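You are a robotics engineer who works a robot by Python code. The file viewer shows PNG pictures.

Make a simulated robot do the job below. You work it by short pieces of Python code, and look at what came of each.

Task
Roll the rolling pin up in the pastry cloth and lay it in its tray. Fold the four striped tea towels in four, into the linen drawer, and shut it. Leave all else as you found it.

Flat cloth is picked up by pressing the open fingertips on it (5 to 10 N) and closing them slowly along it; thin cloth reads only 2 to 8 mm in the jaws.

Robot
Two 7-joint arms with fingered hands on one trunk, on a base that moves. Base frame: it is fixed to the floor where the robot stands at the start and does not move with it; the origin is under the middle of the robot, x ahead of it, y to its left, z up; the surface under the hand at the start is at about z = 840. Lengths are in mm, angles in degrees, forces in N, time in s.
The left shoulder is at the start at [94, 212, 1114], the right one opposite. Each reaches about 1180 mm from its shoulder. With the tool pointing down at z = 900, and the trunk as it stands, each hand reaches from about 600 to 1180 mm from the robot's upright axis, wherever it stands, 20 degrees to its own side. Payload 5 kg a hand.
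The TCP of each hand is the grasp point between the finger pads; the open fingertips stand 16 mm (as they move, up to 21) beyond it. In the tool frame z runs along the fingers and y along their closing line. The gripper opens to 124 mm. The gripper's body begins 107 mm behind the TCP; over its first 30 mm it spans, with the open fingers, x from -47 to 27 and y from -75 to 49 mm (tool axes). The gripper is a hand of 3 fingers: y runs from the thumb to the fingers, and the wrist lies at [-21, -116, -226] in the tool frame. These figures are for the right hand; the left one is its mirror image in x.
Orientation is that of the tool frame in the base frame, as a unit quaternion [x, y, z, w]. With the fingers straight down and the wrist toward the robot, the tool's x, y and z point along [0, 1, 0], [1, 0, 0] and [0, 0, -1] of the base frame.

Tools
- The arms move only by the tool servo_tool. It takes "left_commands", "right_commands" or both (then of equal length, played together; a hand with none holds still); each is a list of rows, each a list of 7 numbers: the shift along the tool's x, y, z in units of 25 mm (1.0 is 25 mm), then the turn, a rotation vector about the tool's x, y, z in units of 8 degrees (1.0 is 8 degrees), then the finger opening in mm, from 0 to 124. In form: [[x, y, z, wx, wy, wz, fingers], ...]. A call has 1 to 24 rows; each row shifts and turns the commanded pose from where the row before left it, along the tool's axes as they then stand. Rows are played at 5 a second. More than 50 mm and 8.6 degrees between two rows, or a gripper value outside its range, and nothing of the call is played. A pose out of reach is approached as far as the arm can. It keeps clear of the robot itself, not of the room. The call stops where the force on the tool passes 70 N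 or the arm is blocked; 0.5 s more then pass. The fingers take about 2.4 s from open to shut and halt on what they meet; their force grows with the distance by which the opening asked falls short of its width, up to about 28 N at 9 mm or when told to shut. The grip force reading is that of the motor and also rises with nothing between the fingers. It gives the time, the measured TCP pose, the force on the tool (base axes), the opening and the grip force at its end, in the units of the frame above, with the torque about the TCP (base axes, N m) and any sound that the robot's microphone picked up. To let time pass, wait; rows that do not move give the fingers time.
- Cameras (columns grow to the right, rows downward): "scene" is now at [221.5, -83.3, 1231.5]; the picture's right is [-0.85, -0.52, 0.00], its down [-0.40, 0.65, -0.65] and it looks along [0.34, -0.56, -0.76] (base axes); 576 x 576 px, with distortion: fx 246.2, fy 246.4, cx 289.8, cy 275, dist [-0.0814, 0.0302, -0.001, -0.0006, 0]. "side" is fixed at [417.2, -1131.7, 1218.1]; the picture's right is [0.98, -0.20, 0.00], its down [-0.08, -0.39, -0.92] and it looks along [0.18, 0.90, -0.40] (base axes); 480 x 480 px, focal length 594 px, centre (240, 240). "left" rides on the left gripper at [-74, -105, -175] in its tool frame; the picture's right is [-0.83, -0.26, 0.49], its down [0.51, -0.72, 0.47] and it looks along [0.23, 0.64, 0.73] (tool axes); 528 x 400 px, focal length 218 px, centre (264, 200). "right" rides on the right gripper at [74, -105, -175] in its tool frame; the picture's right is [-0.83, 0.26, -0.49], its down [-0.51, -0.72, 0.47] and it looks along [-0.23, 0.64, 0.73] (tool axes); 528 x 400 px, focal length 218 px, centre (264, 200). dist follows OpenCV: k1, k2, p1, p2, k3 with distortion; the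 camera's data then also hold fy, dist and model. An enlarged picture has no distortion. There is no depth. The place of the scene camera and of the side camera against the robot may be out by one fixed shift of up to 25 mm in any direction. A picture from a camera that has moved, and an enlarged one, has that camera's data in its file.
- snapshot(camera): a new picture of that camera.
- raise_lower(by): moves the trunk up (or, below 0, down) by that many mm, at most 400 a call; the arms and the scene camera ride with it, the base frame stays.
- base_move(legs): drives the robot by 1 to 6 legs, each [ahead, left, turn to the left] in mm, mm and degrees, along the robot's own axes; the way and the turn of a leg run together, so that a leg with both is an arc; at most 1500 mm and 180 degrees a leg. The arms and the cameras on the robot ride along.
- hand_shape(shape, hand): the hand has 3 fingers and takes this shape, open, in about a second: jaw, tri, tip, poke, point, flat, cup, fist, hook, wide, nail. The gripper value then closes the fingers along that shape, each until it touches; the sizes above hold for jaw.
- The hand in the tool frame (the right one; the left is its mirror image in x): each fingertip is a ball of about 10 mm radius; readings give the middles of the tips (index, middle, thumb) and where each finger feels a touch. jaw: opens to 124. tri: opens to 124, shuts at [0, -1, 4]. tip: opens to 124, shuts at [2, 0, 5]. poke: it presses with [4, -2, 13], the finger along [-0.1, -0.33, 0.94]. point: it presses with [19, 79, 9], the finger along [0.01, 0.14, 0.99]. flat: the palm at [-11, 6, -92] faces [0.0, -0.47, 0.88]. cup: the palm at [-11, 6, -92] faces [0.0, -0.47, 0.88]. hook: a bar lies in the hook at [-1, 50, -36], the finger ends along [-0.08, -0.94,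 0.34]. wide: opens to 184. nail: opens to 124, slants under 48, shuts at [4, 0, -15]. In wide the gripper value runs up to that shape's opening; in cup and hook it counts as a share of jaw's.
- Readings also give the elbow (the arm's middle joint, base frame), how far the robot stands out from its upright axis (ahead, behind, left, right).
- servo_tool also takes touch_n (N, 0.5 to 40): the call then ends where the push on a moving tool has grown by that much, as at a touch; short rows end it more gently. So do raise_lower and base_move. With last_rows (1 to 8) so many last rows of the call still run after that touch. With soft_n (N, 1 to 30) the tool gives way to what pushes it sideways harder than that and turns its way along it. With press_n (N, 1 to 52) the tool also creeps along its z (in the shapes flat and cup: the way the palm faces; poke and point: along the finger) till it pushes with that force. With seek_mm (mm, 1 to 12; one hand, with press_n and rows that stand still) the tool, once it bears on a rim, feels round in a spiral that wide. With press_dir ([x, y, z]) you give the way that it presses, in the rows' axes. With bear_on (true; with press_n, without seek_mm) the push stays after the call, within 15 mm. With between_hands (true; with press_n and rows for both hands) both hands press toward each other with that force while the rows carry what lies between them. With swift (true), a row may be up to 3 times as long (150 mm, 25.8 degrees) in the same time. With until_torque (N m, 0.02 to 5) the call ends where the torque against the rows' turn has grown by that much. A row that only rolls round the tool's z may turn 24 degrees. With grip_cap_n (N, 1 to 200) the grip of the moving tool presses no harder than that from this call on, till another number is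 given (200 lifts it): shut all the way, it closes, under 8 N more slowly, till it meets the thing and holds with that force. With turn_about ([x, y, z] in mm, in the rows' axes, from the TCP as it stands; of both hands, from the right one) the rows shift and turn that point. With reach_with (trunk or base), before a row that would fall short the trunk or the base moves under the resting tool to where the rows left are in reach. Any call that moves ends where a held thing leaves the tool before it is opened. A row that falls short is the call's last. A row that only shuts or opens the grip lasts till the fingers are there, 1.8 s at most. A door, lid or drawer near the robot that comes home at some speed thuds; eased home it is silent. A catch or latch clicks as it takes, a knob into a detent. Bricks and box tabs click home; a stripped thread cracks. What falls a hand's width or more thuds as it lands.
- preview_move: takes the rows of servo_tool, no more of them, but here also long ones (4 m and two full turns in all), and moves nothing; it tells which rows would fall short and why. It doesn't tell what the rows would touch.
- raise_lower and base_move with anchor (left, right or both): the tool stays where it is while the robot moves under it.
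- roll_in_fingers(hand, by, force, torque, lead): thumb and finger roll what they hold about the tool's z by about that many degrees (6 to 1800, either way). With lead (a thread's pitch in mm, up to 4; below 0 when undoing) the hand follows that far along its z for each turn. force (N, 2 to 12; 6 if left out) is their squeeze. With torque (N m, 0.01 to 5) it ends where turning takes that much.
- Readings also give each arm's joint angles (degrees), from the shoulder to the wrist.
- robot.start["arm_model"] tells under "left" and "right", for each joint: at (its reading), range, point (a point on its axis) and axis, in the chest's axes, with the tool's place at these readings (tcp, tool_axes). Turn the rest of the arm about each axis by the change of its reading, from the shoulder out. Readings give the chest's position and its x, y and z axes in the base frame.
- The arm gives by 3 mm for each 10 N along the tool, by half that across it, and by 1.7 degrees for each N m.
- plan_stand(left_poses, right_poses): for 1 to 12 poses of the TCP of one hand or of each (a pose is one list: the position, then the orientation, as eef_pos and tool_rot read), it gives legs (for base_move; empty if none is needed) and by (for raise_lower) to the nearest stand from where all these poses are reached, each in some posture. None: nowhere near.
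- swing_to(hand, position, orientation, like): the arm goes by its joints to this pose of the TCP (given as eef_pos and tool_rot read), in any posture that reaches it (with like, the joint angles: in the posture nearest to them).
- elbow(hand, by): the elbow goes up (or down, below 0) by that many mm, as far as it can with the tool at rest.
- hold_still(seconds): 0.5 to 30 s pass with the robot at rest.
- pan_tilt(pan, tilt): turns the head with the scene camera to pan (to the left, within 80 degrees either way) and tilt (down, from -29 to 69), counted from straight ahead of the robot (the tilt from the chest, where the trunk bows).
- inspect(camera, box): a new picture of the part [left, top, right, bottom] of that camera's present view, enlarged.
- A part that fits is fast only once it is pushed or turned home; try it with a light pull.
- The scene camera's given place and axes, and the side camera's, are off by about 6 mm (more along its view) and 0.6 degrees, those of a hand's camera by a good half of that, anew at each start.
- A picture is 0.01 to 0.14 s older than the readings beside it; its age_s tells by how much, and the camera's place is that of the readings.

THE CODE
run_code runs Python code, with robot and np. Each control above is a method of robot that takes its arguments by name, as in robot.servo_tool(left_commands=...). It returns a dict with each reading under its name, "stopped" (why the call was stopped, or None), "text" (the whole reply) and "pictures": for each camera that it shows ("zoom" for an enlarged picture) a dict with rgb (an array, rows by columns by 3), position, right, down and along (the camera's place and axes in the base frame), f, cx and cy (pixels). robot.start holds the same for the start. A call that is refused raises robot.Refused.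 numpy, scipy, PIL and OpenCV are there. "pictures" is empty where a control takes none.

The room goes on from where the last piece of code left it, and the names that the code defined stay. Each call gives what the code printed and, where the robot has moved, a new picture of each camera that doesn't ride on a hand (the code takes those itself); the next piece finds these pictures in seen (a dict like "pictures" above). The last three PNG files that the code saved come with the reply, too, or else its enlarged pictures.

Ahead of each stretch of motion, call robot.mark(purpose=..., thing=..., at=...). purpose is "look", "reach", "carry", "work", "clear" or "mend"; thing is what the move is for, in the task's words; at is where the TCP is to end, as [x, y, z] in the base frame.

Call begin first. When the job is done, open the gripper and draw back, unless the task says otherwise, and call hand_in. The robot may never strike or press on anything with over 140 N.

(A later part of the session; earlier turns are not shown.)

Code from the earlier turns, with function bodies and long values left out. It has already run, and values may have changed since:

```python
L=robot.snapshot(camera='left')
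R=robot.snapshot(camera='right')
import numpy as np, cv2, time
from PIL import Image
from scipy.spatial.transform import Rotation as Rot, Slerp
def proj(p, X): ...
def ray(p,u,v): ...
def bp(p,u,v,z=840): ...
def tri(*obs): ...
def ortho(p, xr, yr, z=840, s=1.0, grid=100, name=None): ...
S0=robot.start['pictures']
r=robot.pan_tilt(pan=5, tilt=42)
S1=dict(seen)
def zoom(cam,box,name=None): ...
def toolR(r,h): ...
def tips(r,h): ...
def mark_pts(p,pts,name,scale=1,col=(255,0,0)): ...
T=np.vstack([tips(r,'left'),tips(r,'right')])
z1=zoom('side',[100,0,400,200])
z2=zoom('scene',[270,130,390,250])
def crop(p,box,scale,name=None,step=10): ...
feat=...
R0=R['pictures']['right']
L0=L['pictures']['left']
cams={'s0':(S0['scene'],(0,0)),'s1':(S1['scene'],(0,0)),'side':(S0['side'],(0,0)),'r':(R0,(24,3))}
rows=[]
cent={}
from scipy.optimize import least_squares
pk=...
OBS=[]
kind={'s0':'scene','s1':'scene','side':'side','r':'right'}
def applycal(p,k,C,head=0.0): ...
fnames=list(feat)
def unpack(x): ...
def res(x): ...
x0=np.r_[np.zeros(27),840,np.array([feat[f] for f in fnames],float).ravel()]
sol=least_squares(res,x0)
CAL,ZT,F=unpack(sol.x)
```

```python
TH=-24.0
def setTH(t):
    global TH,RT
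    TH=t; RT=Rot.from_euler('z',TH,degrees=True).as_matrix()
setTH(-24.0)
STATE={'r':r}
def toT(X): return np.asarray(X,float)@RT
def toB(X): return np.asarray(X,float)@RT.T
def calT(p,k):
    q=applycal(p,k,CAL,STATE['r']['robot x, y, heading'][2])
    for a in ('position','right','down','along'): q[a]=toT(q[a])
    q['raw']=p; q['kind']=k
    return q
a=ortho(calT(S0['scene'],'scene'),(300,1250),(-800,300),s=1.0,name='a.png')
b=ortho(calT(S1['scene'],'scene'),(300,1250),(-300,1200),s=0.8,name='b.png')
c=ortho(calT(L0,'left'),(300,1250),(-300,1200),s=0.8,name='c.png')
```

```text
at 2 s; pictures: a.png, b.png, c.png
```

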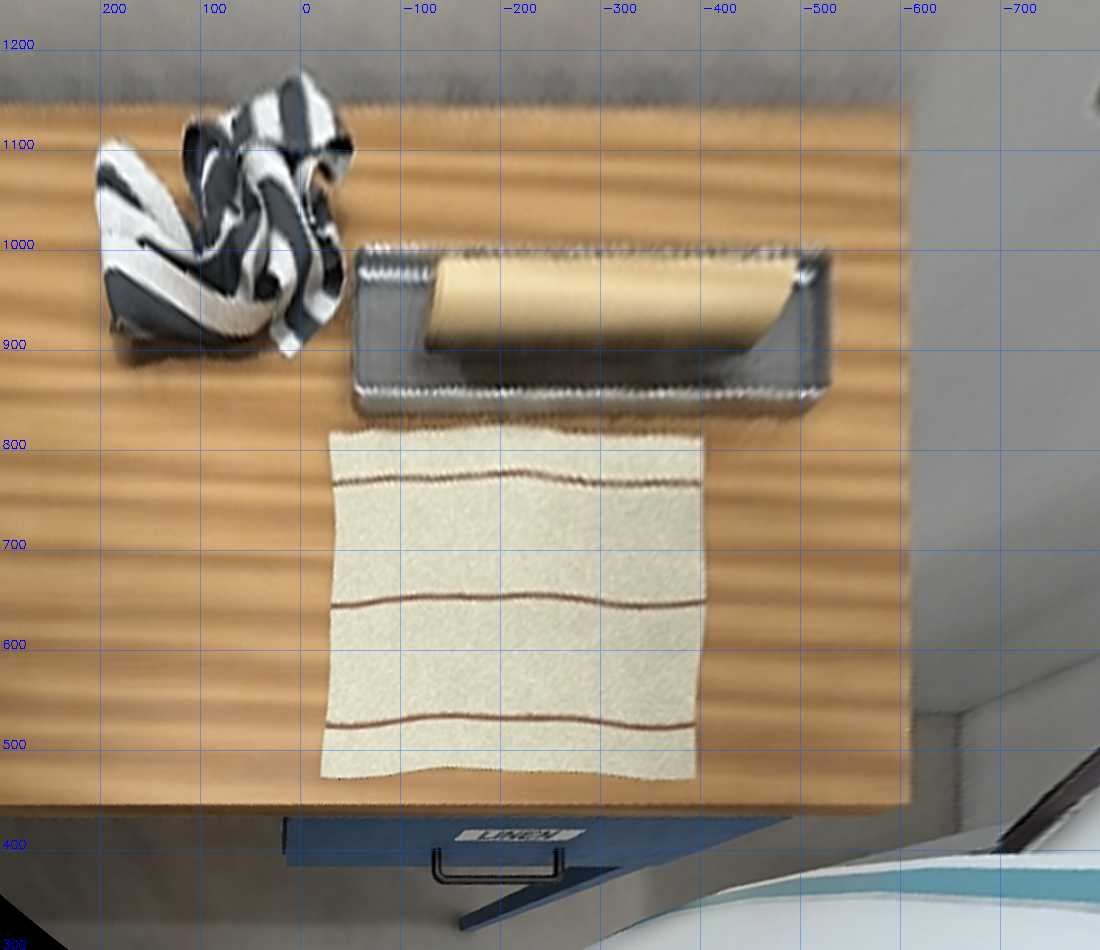

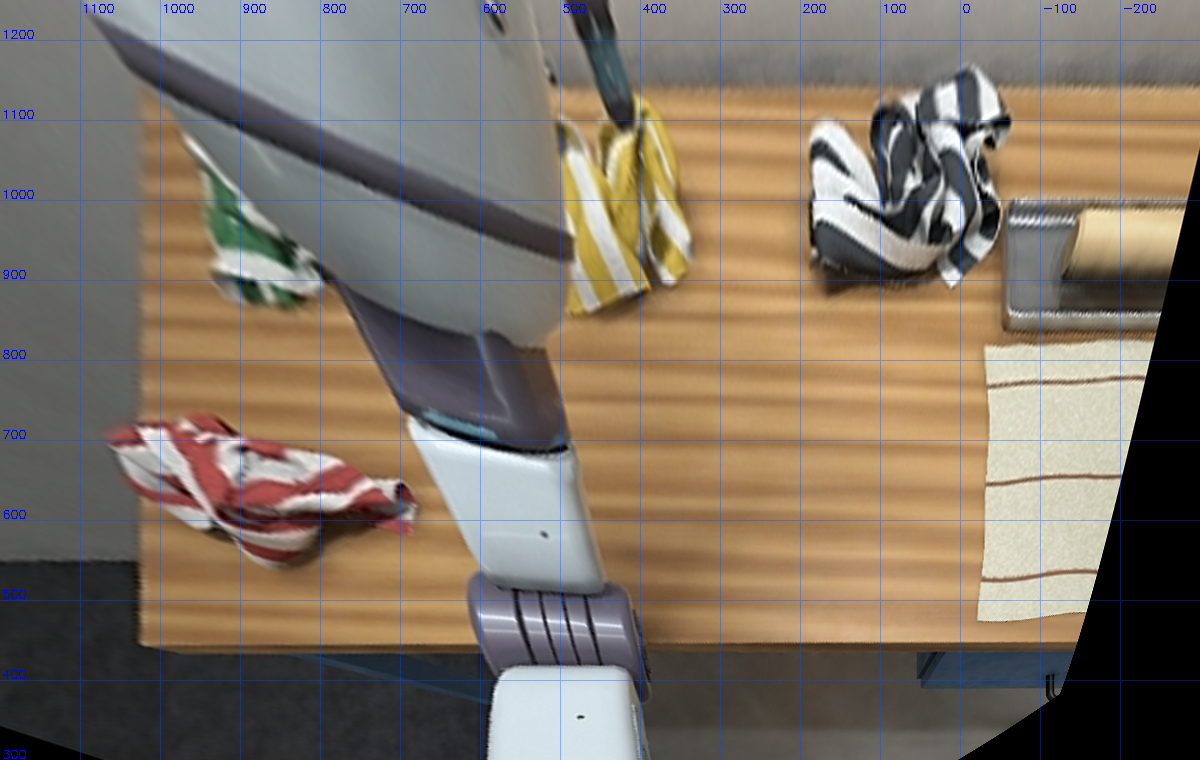

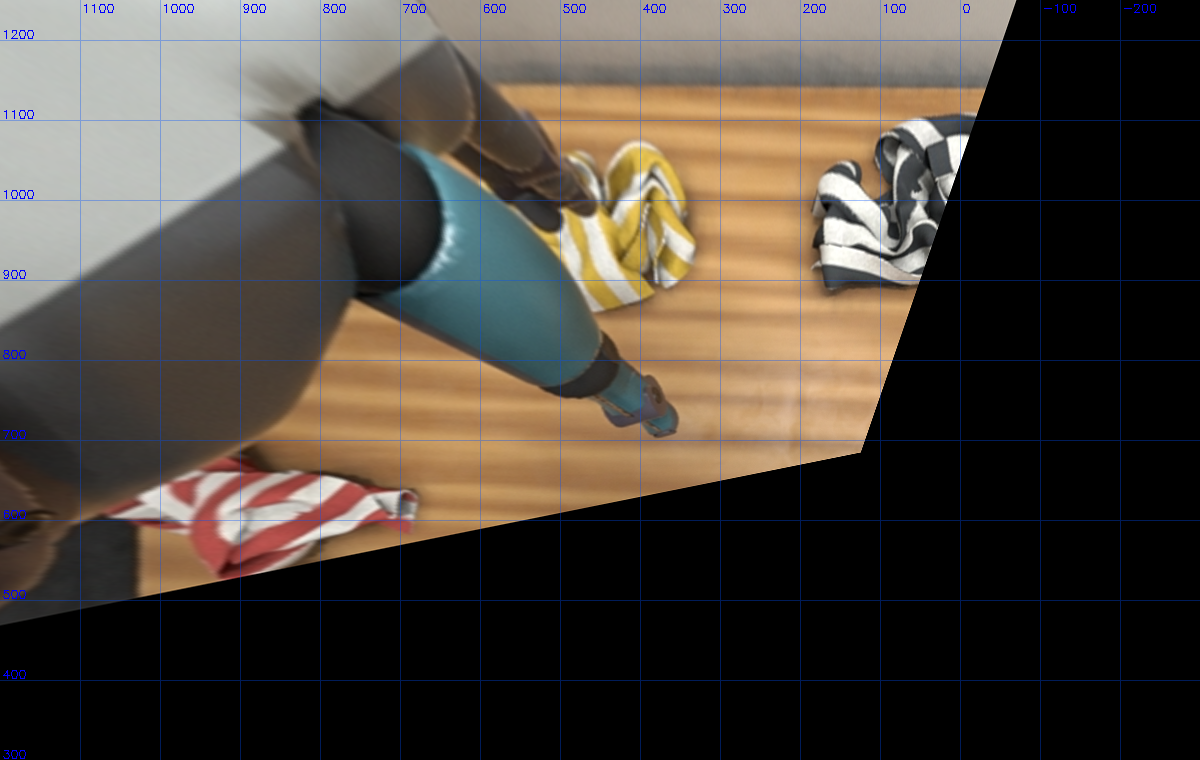

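```python
zs=zoom('side',[280,230,480,480]); 
mark_pts(zs,[],'a.png',scale=2)
crop(S0['scene'],(150,130,400,400),4,'b.png')
pv=robot.preview_move(right_commands=[[0,2,4,0,0,0,100]]); print(pv)
q=Rot.from_matrix(RT@np.array([[0,1,0],[1,0,0],[0,0,-1.]])).as_quat()
print(q)
for pts in ([(912,-280,870),(500,-280,860)],):
    print(robot.plan_stand(right_poses=[list(toB(p))+list(q) for p in pts], left_poses=[list(toB((500,-60,860)))+list(q)]))
```

```text
{'stopped': None, 'text': 'every row is in reach\nright fingertips at the last pose, as now bent (base frame): [[630.0, -542.0, 974.0], [631.0, -567.0, 973.0], [487.0, -551.0, 976.0]]', 'every row is in reach': '', 'right fingertips at the last pose, as now bent (base frame)': [[630.0, -542.0, 974.0], [631.0, -567.0, 973.0], [487.0, -551.0, 976.0]], 'pictures': {}}
[0.84 0.54 0.   0.  ]
{'stopped': None, 'text': 'legs: []\nby: 200.0', 'legs': [], 'by': 200.0, 'pictures': {}}
at 2 s; pictures: scene, side, a.png, b.png
```

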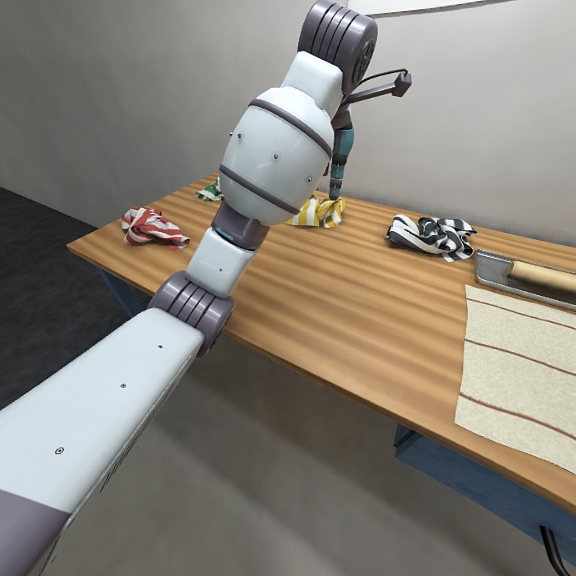

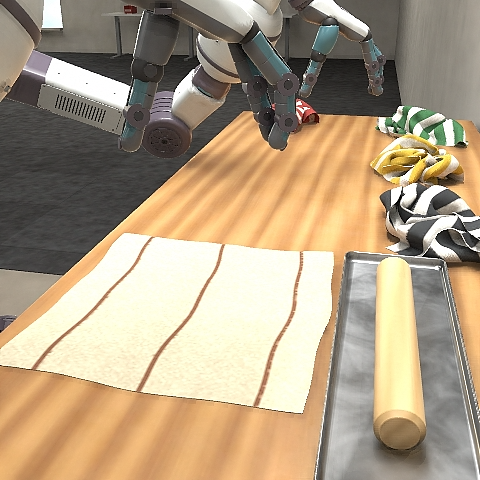

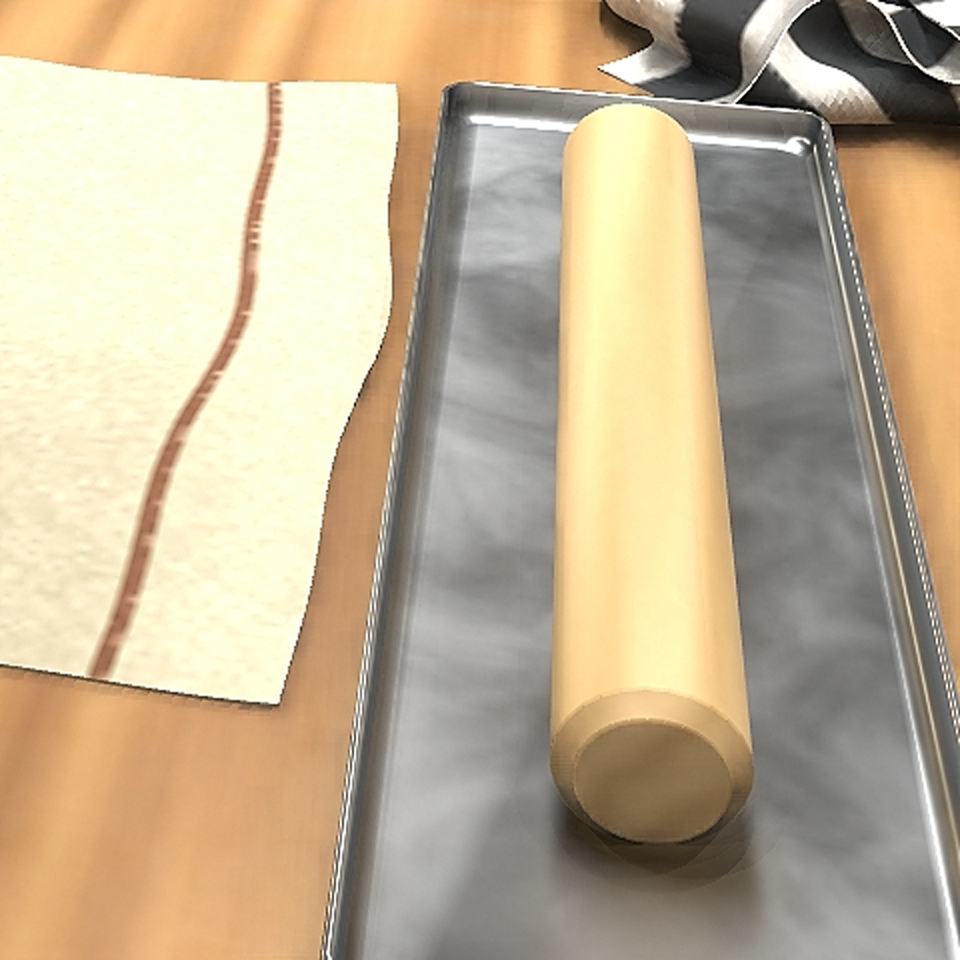

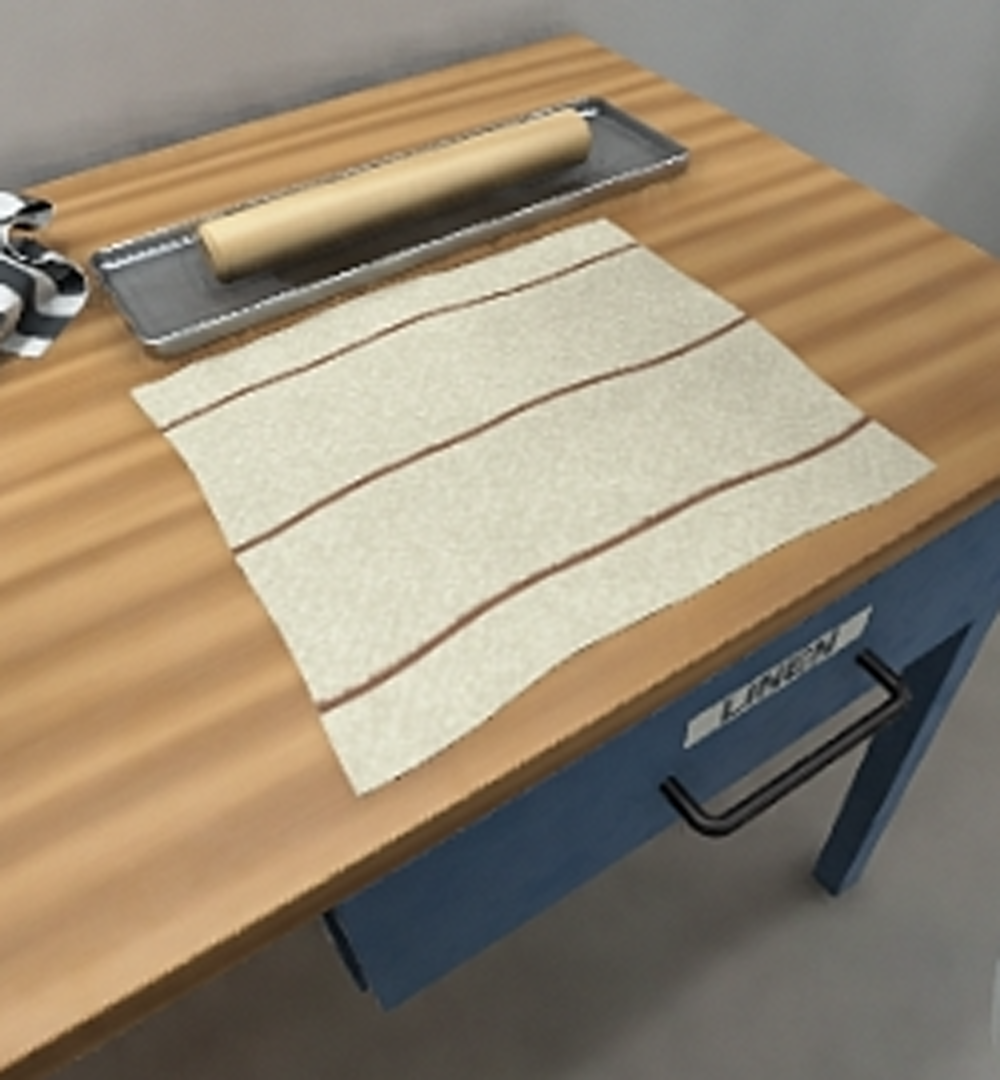

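```python
pz=calT(zs,'side'); ps=calT(S0['scene'],'scene'); pr=calT(R0,'right'); ps1=calT(S1['scene'],'scene')
for zc in (862,864,866):
    c=bp(pz,652/2,781/2,zc); l=bp(pz,552/2,765/2,zc); rr=bp(pz,754/2,765/2,zc)
    print(zc,c,l,rr,np.linalg.norm(l-rr), bp(pz,563/2,160/2,zc),bp(pz,695/2,160/2,zc))
print('pin left end', bp(ps,150+210/4,130+252/4,864), bp(pr,452/2,333/2,864))
print('tray corners', tri((pz,446/2,88/2),(pr,371/2,312/2),(ps,150+140/4,130+342/4)), tri((pz,826/2,118/2),(pr,452/2,278/2),(ps,150+95/4,130+255/4)))
print([bp(ps,150+a/4,130+b/4,856) for a,b in((690,152),(597,98),(140,342),(95,255))])
print('handle', tri((ps,150+710/4,130+828/4),(ps1,558,573)), tri((ps,150+666/4,130+781/4),(ps1,543,529)))
print('drawer low-left corner', tri((ps,150+385/4,130+1008/4),(ps1,397,459)))
AM=robot.start['arm_model']
def fk(h,q):
    m=AM[h]; Rm=np.eye(3); t=np.zeros(3); pts=[]; axs=[]
    for i in range(7):
        p=np.array(m['point'][i]); a=np.array(m['axis'][i]); a=a/np.linalg.norm(a)
        pts.append(Rm@p+t); axs.append(Rm@a)
        Ri=Rot.from_rotvec(a*np.radians(q[i]-m['at'][i])).as_matrix()
        t=t+Rm@(p-Ri@p); Rm=Rm@Ri
    U,_,Vt=np.linalg.svd(np.array(m['tool_axes']).T)
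    return Rm@np.array(m['tcp'])+t, Rm@(U@Vt), np.array(pts), np.array(axs)
def chest(r): return toT(r['chest position']), RT.T@np.array(r['chest axes']).T
cp,cR=chest(r)
for h in ('left','right'):
    p,Rm,pts,_=fk(h,r[h+'_joint angles']); print(cp+cR@p, toT(r[h+'_eef_pos'])); print(cp+pts@cR.T)
```

```text
862 [ 899.32 -435.45  862.  ] [ 877.44 -434.93  862.  ] [ 921.9  -425.24  862.  ] 45.49868349056871 [ 877.08 -123.18  862.  ] [ 921.9 -113.5  862. ]
864 [ 899.05 -437.82  864.  ] [ 877.3 -437.3  864. ] [ 921.51 -427.67  864.  ] 45.24271275828943 [ 876.94 -127.31  864.  ] [ 921.51 -117.68  864.  ]
866 [ 898.79 -440.19  866.  ] [ 877.16 -439.67  866.  ] [ 921.11 -430.09  866.  ] 44.98674202601042 [ 876.8  -131.44  866.  ] [ 921.12 -121.86  866.  ]
pin left end [ 905.06 -123.72  864.  ] [ 894.81 -127.3   864.  ]
tray corners (array([835.42, -53.03, 854.34]), [1.880978596067742, 5.337119756850977, 6.3402749132565805]) (array([969.59, -55.5 , 854.7 ]), [2.347728046358414, 2.9295037916111486, 1.0511344786761743])
[array([ 835.21, -505.9 ,  856.  ]), array([ 964.56, -505.77,  856.  ]), array([840.87, -48.73, 856.  ]), array([968.47, -56.18, 856.  ])]
handle (array([ 414.01, -190.21,  711.79]), [0.8387606349058767, 0.8387606349059343]) (array([ 452.74, -188.98,  710.33]), [1.0840406316575648, 1.0840406316575288])
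drawer low-left corner (array([441.33,  10.39, 680.99]), [0.9949768962920205, 0.9949768962920057])
[ 790.32  321.42 1030.26] [ 789.51  323.16 1030.4 ]
[[  34.07  154.41 1114.69]
 [  -0.02  230.96 1114.69]
 [ 115.06  286.63 1049.35]
 [ 404.02  406.42  924.69]
 [ 510.98  379.65 1020.06]
 [ 676.02  293.6  1255.79]
 [ 706.2   307.1  1211.89]]
[ 689.95 -296.49 1078.76] [ 690.8  -296.46 1077.6 ]
[[ 138.15  -79.37 1114.69]
 [ 172.2  -155.83 1114.69]
 [ 223.44 -281.65 1068.37]
 [ 370.25 -572.78  983.71]
 [ 458.78 -522.78 1088.14]
 [ 592.9  -363.09 1304.28]
 [ 623.12 -349.67 1260.37]]
at 2 s; pictures: none, as the robot has not moved
```

```python
print('floor corner',bp(ps,856/2,401/2,0),'wall base',bp(ps,950/2,445/2,0),'table leg',bp(ps,715/2,705/2,0))
print('side table', [bp(ps,1090/2,330/2,z) for z in (750,840,900)],[bp(ps,1040/2,282/2,z) for z in (750,840,900)])
print('robot foot', bp(ps,660/2,980/2,200), bp(ps,620/2,1130/2,60))
R0T=np.array([[0,1,0],[1,0,0],[0,0,-1.]])
def ori(yaw=0,pitch=0,roll=0):
    # pitch>0: fingers point forward (away from wrist side); yaw about vertical; roll about forward axis
    return Rot.from_euler('z',yaw,degrees=True).as_matrix()@Rot.from_euler('y',-pitch,degrees=True).as_matrix()@Rot.from_euler('x',roll,degrees=True).as_matrix()@R0T
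def ik(h,P,Rm,cp,cR,q0,wq=0.02):
    lo,hi=np.array(AM[h]['range']).T
    Pc=cR.T@(np.array(P,float)-cp); Rc=cR.T@Rm
    def f(q):
        p,Rr,_,_=fk(h,q)
        return np.r_[p-Pc, 300*Rot.from_matrix(Rr@Rc.T).as_rotvec(), wq*(q-q0)]
    s=least_squares(f,np.clip(q0,lo+1,hi-1),bounds=(lo,hi))
    p,Rr,pts,_=fk(h,s.x)
    return s.x, np.linalg.norm(s.fun[:6]), cp+pts@cR.T
def chest_at(u,v,z,bow,fwd):
    return np.array([u+fwd,v,z]), Rot.from_euler('y',bow,degrees=True).as_matrix()
np.set_printoptions(precision=0)
for (z,bow,fwd) in ((1126,34.8,77),(1386,0,0)):
  for u0 in (-100,0):
    cp,cR=chest_at(u0,-230,z,bow,fwd)
    for P,o in (((899,-281,868),ori()),((490,-360,856),ori()),((490,-360,856),ori(30)),((700,-300,900),ori(0,-28))):
        q,e,pts=ik('right',P,o,cp,cR,np.array([30,40,30,100,40,-80,10.]))
        print(z,u0,P,q,round(e,1),pts[3])
```

```text
floor corner [ 1147.89 -2118.97     0.  ] wall base [  718.41 -2168.25     0.  ] table leg [ 486.83 -554.32    0.  ]
side table [array([  470.8, -1506.1,   750. ]), array([  428.67, -1218.62,   840.  ]), array([  400.59, -1026.98,   900.  ])] [array([  662.18, -1720.05,   750.  ]), array([  584.05, -1392.32,   840.  ]), array([  531.97, -1173.84,   900.  ])]
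robot foot [154.48 -58.12 200.  ] [ 40.48 101.03  60.  ]
1126 -100 (899, -281, 868) [ 91.  -2. -16.  68.   4. -88.  15.] 0.0 [ 412. -417.  881.]
1126 -100 (490, -360, 856) [  68.   33.  -31.  140.   28. -115.   50.] 0.0 [ 245. -685.  786.]
1126 -100 (490, -360, 856) [  60.   24.  -14.  137.   40. -110.   13.] 0.0 [ 211. -627.  729.]
1126 -100 (700, -300, 900) [  99.   20.  -44.   86.   52. -115.   44.] 0.0 [ 417. -583.  940.]
1126 0 (899, -281, 868) [ 82.   2. -19.  90.   5. -99.  19.] 0.0 [ 468. -443.  815.]
1126 0 (490, -360, 856) [  79.   42.  -45.  144.   43. -115.   68.] 52.6 [ 372. -745.  868.]
1126 0 (490, -360, 856) [  57.   26.  -13.  144.   46. -115.   18.] 36.0 [ 288. -642.  724.]
1126 0 (700, -300, 900) [  99.   29.  -50.  104.   63. -115.   58.] 0.0 [ 491. -650.  946.]
1386 -100 (899, -281, 868) [ 64.  -7. -11.  14.  -2. -43.  15.] 0.2 [ 362. -373. 1213.]
1386 -100 (490, -360, 856) [  5.  13. -18. 116.   1. -81.  22.] 0.0 [  -7. -540.  922.]
1386 -100 (490, -360, 856) [  8.  21. -18. 113.  27. -75.  -4.] 0.0 [  15. -607.  945.]
1386 -100 (700, -300, 900) [ 45.   0. -18.  62.  11. -96.  16.] 0.0 [ 283. -434. 1072.]
1386 0 (899, -281, 868) [ 41.  -2. -16.  61.  -1. -65.  17.] 0.0 [ 357. -413. 1046.]
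1386 0 (490, -360, 856) [ -7.  15. -18. 128.  -2. -82.  24.] 0.0 [   1. -558.  921.]
1386 0 (490, -360, 856) [ -3.  25. -18. 125.  25. -75.   0.] 0.0 [  29. -637.  948.]
1386 0 (700, -300, 900) [  34.    5.  -21.   84.   14. -105.   21.] 0.0 [ 313. -471. 1007.]
at 2 s; pictures: none, as the robot has not moved
```

```python
from scipy.interpolate import PchipInterpolator
np.set_printoptions(precision=1)
def upd(r):
    if 'left_eef_pos' in r: STATE['r']=r
    return r
def pose(h,r=None):
    r=r or STATE['r']; return toT(r[h+'_eef_pos']), RT.T@toolR(r,h)
def ypr(Rm):
    e=Rot.from_matrix(Rm@R0T.T).as_euler('ZYX',degrees=True); return np.array([e[0],-e[1],e[2]])
def tipsT(h,r=None): return toT(tips(r or STATE['r'],h))
def show(r=None,hands=('left','right')):
    r=r or STATE['r']
    b=r['robot x, y, heading']
    print('t',r['t'],'stopped',r['stopped'],'base',toT([b[0],b[1],0])[:2],round(b[2]-TH,1),'chest',toT(r['chest position']),r['trunk travel left (down, up)'])
    for h in hands:
        p,Rm=pose(h,r)
        print(' ',h,p,'ypr',ypr(Rm),'gap',r[h+'_finger_gap'],'gf',r[h+'_gripper_force'],'F',toT(r[h+'_wrist_force']),'elb',toT(r[h+'_elbow']),'q',np.round(r[h+'_joint angles']).astype(int))
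    known=set(robot.start)
    for k,v in r.items():
        if k not in known: print('   ',k,v)
def mark(purpose,thing,at): robot.mark(purpose=purpose,thing=thing,at=[round(float(a),1) for a in toB(at)])
def snap(cam):
    r=robot.snapshot(camera=cam); return calT(r['pictures'][cam],cam)
def zoomT(cam,box):
    return calT(zoom(cam,box),cam)
def drive(u,v,hd=0,**kw):
    b=STATE['r']['robot x, y, heading']; tgt=toB([u,v,0])[:2]; d=tgt-np.array(b[:2]); a=np.radians(b[2])
    leg=[float(d[0]*np.cos(a)+d[1]*np.sin(a)),float(-d[0]*np.sin(a)+d[1]*np.cos(a)),float(hd+TH-b[2])]
    return upd(robot.base_move(legs=[leg],**kw))
mark('reach','rolling pin',(690,-296,1078))
r=upd(robot.raise_lower(by=240,anchor='both')); show()
```

```text
t 5.8 stopped None base [-0.9  1. ] 24.1 chest [   1.7    0.6 1364.7] [-544.0, 20.0]
  left [ 789.4  321.2 1028.8] ypr [24.  -0.1 -0.1] gap 123.5 gf 0.1 F [0.7 0.6 0.3] elb [ 276.5  383.3 1078.9] q [ 62   6 -37  79  13 -87  35]
  right [ 688.1 -296.1 1076.9] ypr [24.  -0.1 -0.1] gap 123.7 gf 0.0 F [0.1 0.  0.5] elb [ 257.6 -524.8 1060.3] q [  6  49  30 120  55 -89   5]
at 6 s; pictures: scene, side
```

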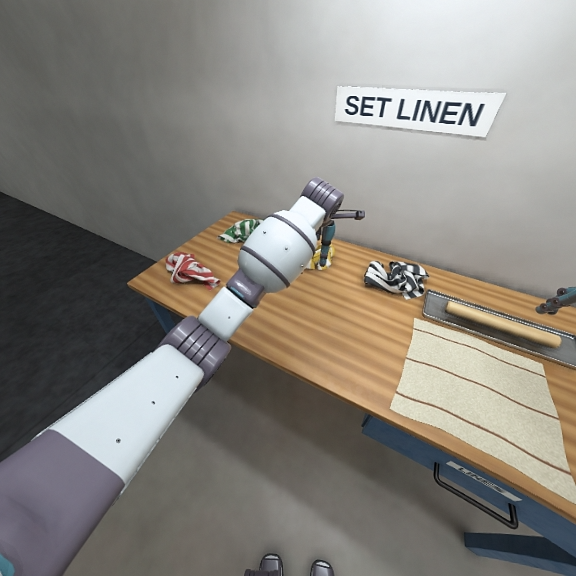

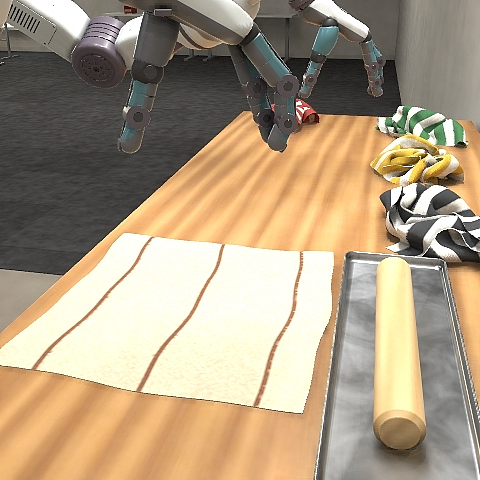

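```python
print(r['chest axes'], r['head pan, tilt'])
mark('reach','rolling pin',(690,-296,1078))
r=drive(0,-213,0,anchor='both'); show()
r=upd(robot.pan_tilt(pan=0,tilt=50)); show()
p=snap('scene'); print(p['position'])
ortho(p,(300,1250),(-700,400),s=1.0,name='a.png');
```

```text
[[0.98, 0.0, -0.1989], [0.0, 1.0, 0.0], [0.1989, 0.0, 0.98]] [4.9, 42.1]
t 11.1 stopped None base [ -43.4 -203.9] -0.1 chest [ -42.3 -209.4 1365.6] [-544.0, 20.0]
  left [ 789.   321.8 1028.9] ypr [24.1 -0.   0. ] gap 123.5 gf 0.2 F [1.1 0.6 0.2] elb [ 262.   292.3 1102.8] q [ 54  38 -13  78  25 -80  25]
  right [ 691.  -297.5 1077.6] ypr [23.9 -0.   0. ] gap 123.7 gf 0.2 F [ 0.1 -0.2  0.2] elb [ 305.5 -591.4 1057. ] q [ 55  23 -30 104  36 -92  15]
t 12.2 stopped None base [ -43.5 -203.9] -0.1 chest [ -42.3 -209.1 1365.6] [-544.0, 20.0]
  left [ 788.9  322.  1028.8] ypr [24.1 -0.   0. ] gap 123.5 gf 0.0 F [-0.9 -0.5  0.4] elb [ 262.   292.3 1102.8] q [ 54  38 -13  78  25 -80  25]
  right [ 691.  -297.2 1077.6] ypr [23.9 -0.   0. ] gap 123.7 gf 0.0 F [-0.4  0.8 -0.1] elb [ 305.5 -591.4 1057. ] q [ 55  23 -30 104  36 -92  15]
[ 120.1 -196.5 1496.8]
at 12 s; pictures: scene, side, a.png
```

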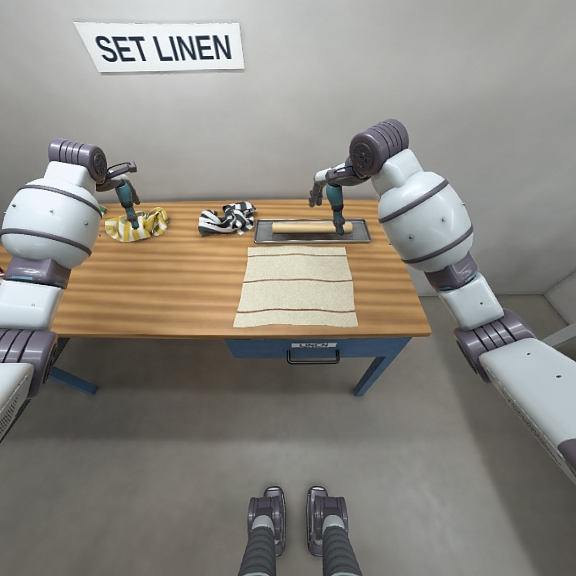

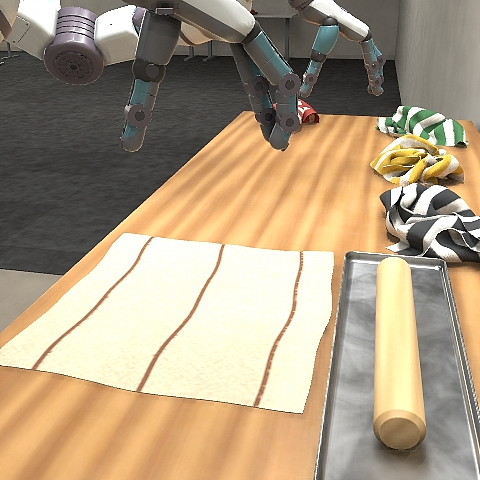

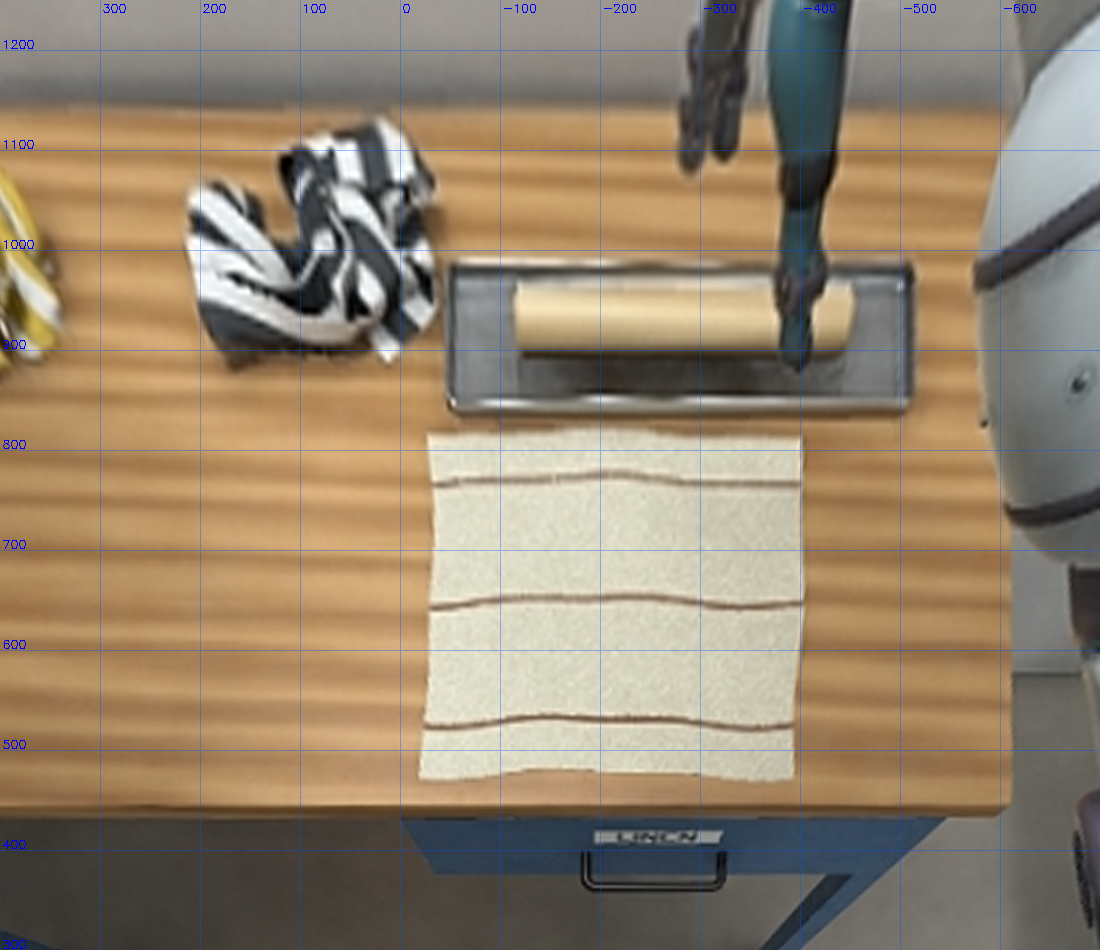

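```python
GRIP={'left':124.0,'right':124.0}
def dense(h,wps,ns,start=None,ease=True):
    # wps: list of (pos,R,grip) ; ns rows per segment ; returns list of (pos,R,g)
    p0,R0_=start if start is not None else pose(h)
    P=[np.array(p0,float)]; Rs=[R0_]; G=[GRIP[h]]
    for w in wps:
        P.append(P[-1] if w[0] is None else np.array(w[0],float)); Rs.append(Rs[-1] if w[1] is None else w[1]); G.append(G[-1] if w[2] is None else w[2])
    t=np.r_[0,np.cumsum(ns)]; tt=np.arange(1,t[-1]+1)
    P=np.array(P)
    pos=PchipInterpolator(t,P)(tt) if (len(P)>2 and ease) else np.stack([np.interp(tt,t,P[:,i]) for i in range(3)],1)
    rr=Slerp(t,Rot.from_matrix(np.array(Rs)))(tt).as_matrix()
    g=np.interp(tt,t,G)
    return list(zip(pos,rr,g))
def torows(seq,start):
    p,Rm=start; rows=[]
    for P,Rn,g in seq:
        d=Rm.T@(P-p); w=np.degrees(Rot.from_matrix(Rm.T@Rn).as_rotvec())
        rows.append([float(x) for x in np.r_[d/25,w/8,g]]); p,Rm=P,Rn
    return rows
def autoN(h,wps,v,w=7.5,start=None):
    p,Rm=start if start is not None else pose(h); ns=[]
    vs=v if np.iterable(v) else [v]*len(wps)
    for (P,Rn,g),vv in zip(wps,vs):
        P=p if P is None else np.array(P,float); Rn=Rm if Rn is None else Rn
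        ang=np.degrees(Rot.from_matrix(Rm.T@Rn).magnitude())
        ns.append(int(max(1,np.ceil(np.linalg.norm(P-p)/vv),np.ceil(ang/w)))); p,Rm=P,Rn
    return np.array(ns)
def plan(L=None,R=None,v=36,n=None,ease=True,swift=False):
    W={h:w for h,w in (('left',L),('right',R)) if w}
    ns=np.array(n) if n is not None else np.max([autoN(h,w,v) for h,w in W.items()],0)
    lim=3 if swift else 1
    for it in range(40):
        seqs={h:dense(h,w,ns,ease=ease) for h,w in W.items()}
        rows={h:np.array(torows(s,pose(h))) for h,s in seqs.items()}
        bad=np.zeros(ns.sum(),bool)
        for a in rows.values(): bad|=(np.linalg.norm(a[:,:3],axis=1)>1.97*lim)|(np.linalg.norm(a[:,3:6],axis=1)>1.06*lim)
        if not bad.any(): break
        seg=np.repeat(np.arange(len(ns)),ns)
        for s_ in set(seg[bad]): ns[s_]+=1
    return seqs,rows
def play(seqs,rows=None,quiet=False,**kw):
    N=len(next(iter(seqs.values()))); k=int(np.ceil(N/24)); edges=np.round(np.linspace(0,N,k+1)).astype(int)
    if rows is None: rows={h:np.array(torows(s,pose(h))) for h,s in seqs.items()}
    for a,b in zip(edges[:-1],edges[1:]):
        args={h+'_commands':rows[h][a:b].tolist() for h in rows}
        r=upd(robot.servo_tool(**args,**kw))
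        for h in rows: GRIP[h]=float(rows[h][b-1][6])
        if r['stopped']: break
    if not quiet: show(r,hands=tuple(rows))
    return r
def go(L=None,R=None,v=36,n=None,ease=True,quiet=False,**kw):
    seqs,rows=plan(L,R,v,n,ease,kw.get('swift',False))
    return play(seqs,rows,quiet=quiet,**kw)
def prev(L=None,R=None,v=36):
    W={h:w for h,w in (('left',L),('right',R)) if w}
    k=len(next(iter(W.values()))); ns=np.full(k,max(1,24//k))
    rows={h+'_commands':torows(dense(h,w,ns,ease=False),pose(h)) for h,w in W.items()}
    t=robot.preview_move(**rows)['text']; print('\n'.join(l for l in t.split('\n') if 'fingertips at the last' not in l))
Rw=[((860,-281,990),ori(),80),((899.5,-281,925),ori(),70)]
Lw=[((680,160,1020),ori(0),90),((600,60,1000),ori(-15),70)]
prev(Lw,Rw); prev(None,Rw+[((899.5,-281,866),ori(),70)])
mark('reach','rolling pin',(899.5,-281,925))
r=go(Lw,Rw)
pz=zoomT('side',[280,130,480,430]); 
mark_pts(pz,list(tipsT('right'))+[(899.5,-281,865),(899.5,-438,865)],'a.png',scale=2)
pr=snap('right'); mark_pts(pr,list(tipsT('right'))+[(899.5,-281,865),(899.5,-438,865),(899.5,-125,865)],'b.png',scale=2)
```

```text
every row is in reach
every row is in reach
t 14.7 stopped None base [ -43.5 -204. ] -0.1 chest [ -42.5 -209.2 1365.7] [-544.0, 20.0]
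  left [ 600.2   58.3 1001.3] ypr [-14.8   0.1  -0. ] gap 74.5 gf 3.4 F [-0.1  0.6  0.3] elb [ 147.7  301.2 1025.1] q [ 33  40 -15 117  40 -84  16]
  right [ 897.2 -279.3  926.1] ypr [-0.1  0.1  0.1] gap 67.9 gf 0.0 F [ 0.1 -0.1  0.7] elb [ 374.3 -462.  1092. ] q [ 64   8 -34  58  16 -68  26]
    left joints allow a turn about the tool's z of [210.0, -60.0]
    right joints allow a turn about the tool's z of [70.0, -60.0]
at 15 s; pictures: scene, side, a.png, b.png
```

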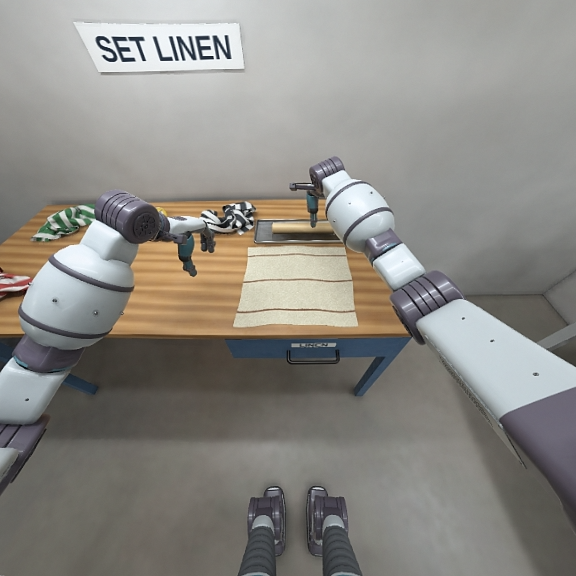

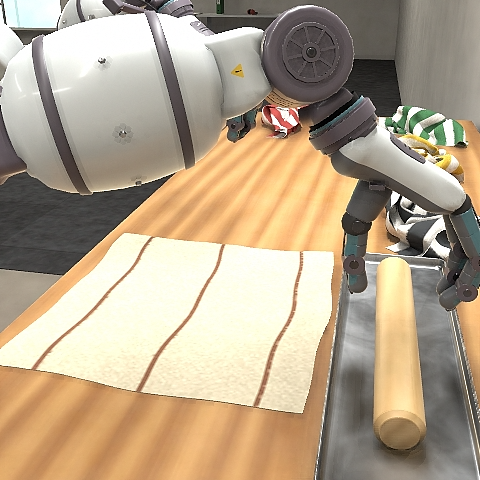

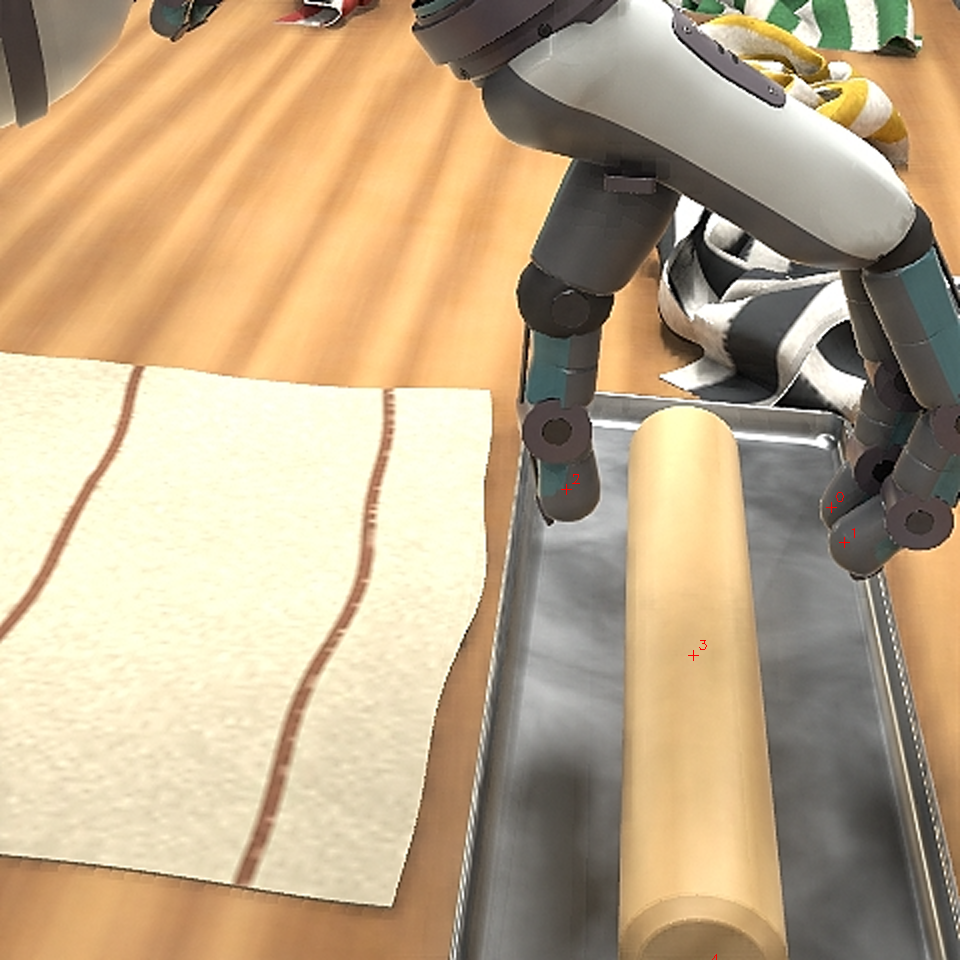

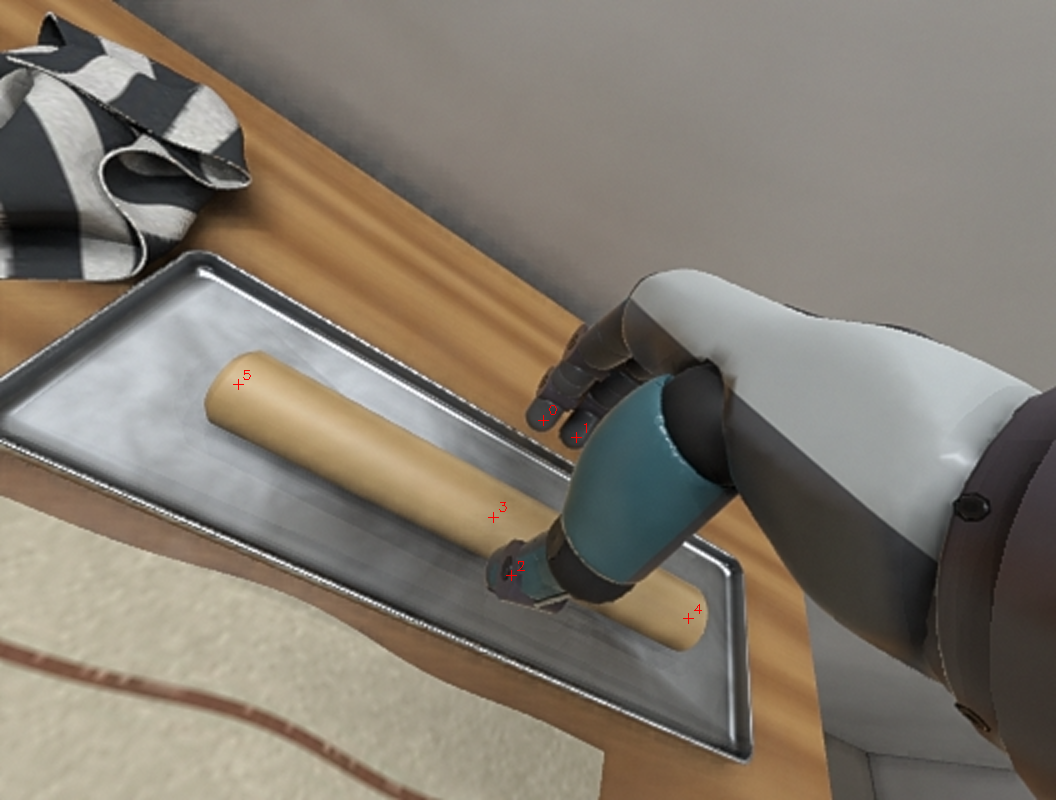

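```python
mark('reach','rolling pin',(899.5,-281,865))
r=go(R=[((899.5,-281,872),ori(),66),((899.5,-281,865),ori(),62),(None,None,34),(None,None,34)],n=[3,1,3,1])
print(r['right_fingertips'])
```

```text
t 18.2 stopped None base [ -43.5 -203.9] -0.1 chest [ -42.  -209.  1365.6] [-544.0, 20.0]
  right [ 899.3 -279.4  863. ] ypr [-0.1 -0.1  0.1] gap 38.4 gf 16.6 F [-0.3 -0.3  0.9] elb [ 367.8 -452.  1081.9] q [ 62   6 -34  52  15 -61  25]
    left_mean force [-0.24, -0.14, -0.06]
    right_mean force [-0.43, 0.12, 0.0]
    right_touch [[8.5, 22.2, 2.6], [-16.1, 23.2, 3.0], [0.3, -19.6, 1.7]]
    right joints allow a turn about the tool's z of [60.0, -50.0]
[[7.5, 29.4, 4.8], [-15.5, 30.2, 4.2], [0.3, -27.7, 3.0]]
at 18 s; pictures: scene, side
```

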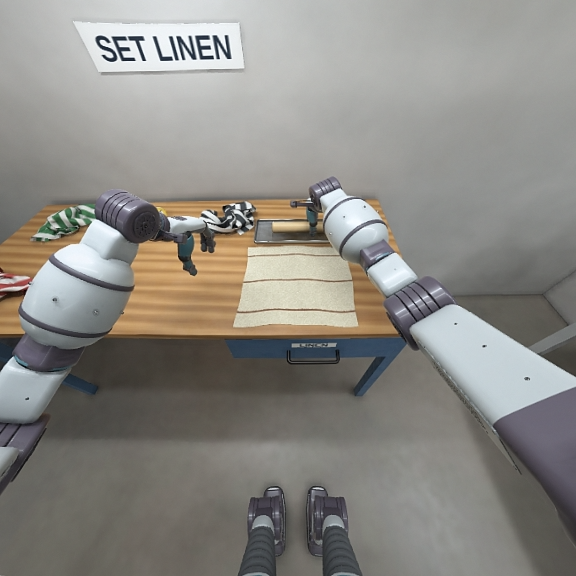

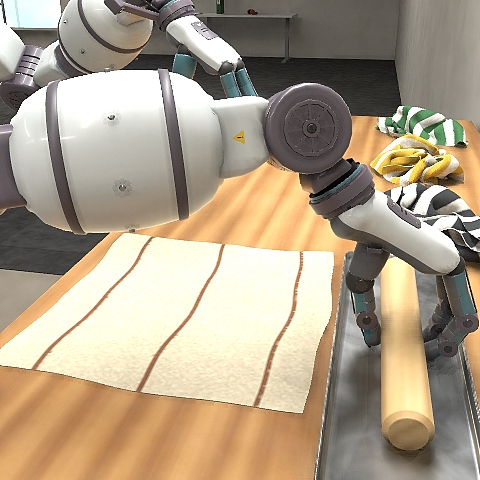

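```python
mark('carry','rolling pin',(598,-212,864))
r=go(R=[((885,-276,915),ori(),32),((680,-225,925),ori(),32),((598,-212,880),ori(),32)],v=[20,40,22])
p=zoomT('scene',[210,220,390,360]); 
ortho(p,(430,860),(-450,20),z=880,s=2.0,grid=50,name='a.png');
pz=snap('side'); mark_pts(pz,list(tipsT('right'))+[(598,-212-156,880),(598,-212+156,880)],'b.png',scale=2)
pr=snap('right'); ortho(pr,(430,860),(-450,20),z=880,s=2.0,grid=50,name='c.png');
```

```text
t 21.4 stopped None base [ -43.5 -203.9] -0.1 chest [ -42.3 -209.1 1365.7] [-544.0, 20.0]
  right [ 599.7 -214.7  882.1] ypr [-0.1 -0.   0. ] gap 37.7 gf 18.5 F [ 0.  -0.1 -4.5] elb [ 195.5 -530.6  951.2] q [ 36  16 -40 109   4 -89  43]
    right_touch [[7.6, 21.7, 3.8], [-14.5, 23.2, 2.5], [0.0, -20.1, 2.3]]
    right joints allow a turn about the tool's z of [80.0, -230.0]
at 21 s; pictures: scene, side, a.png, b.png, c.png
```

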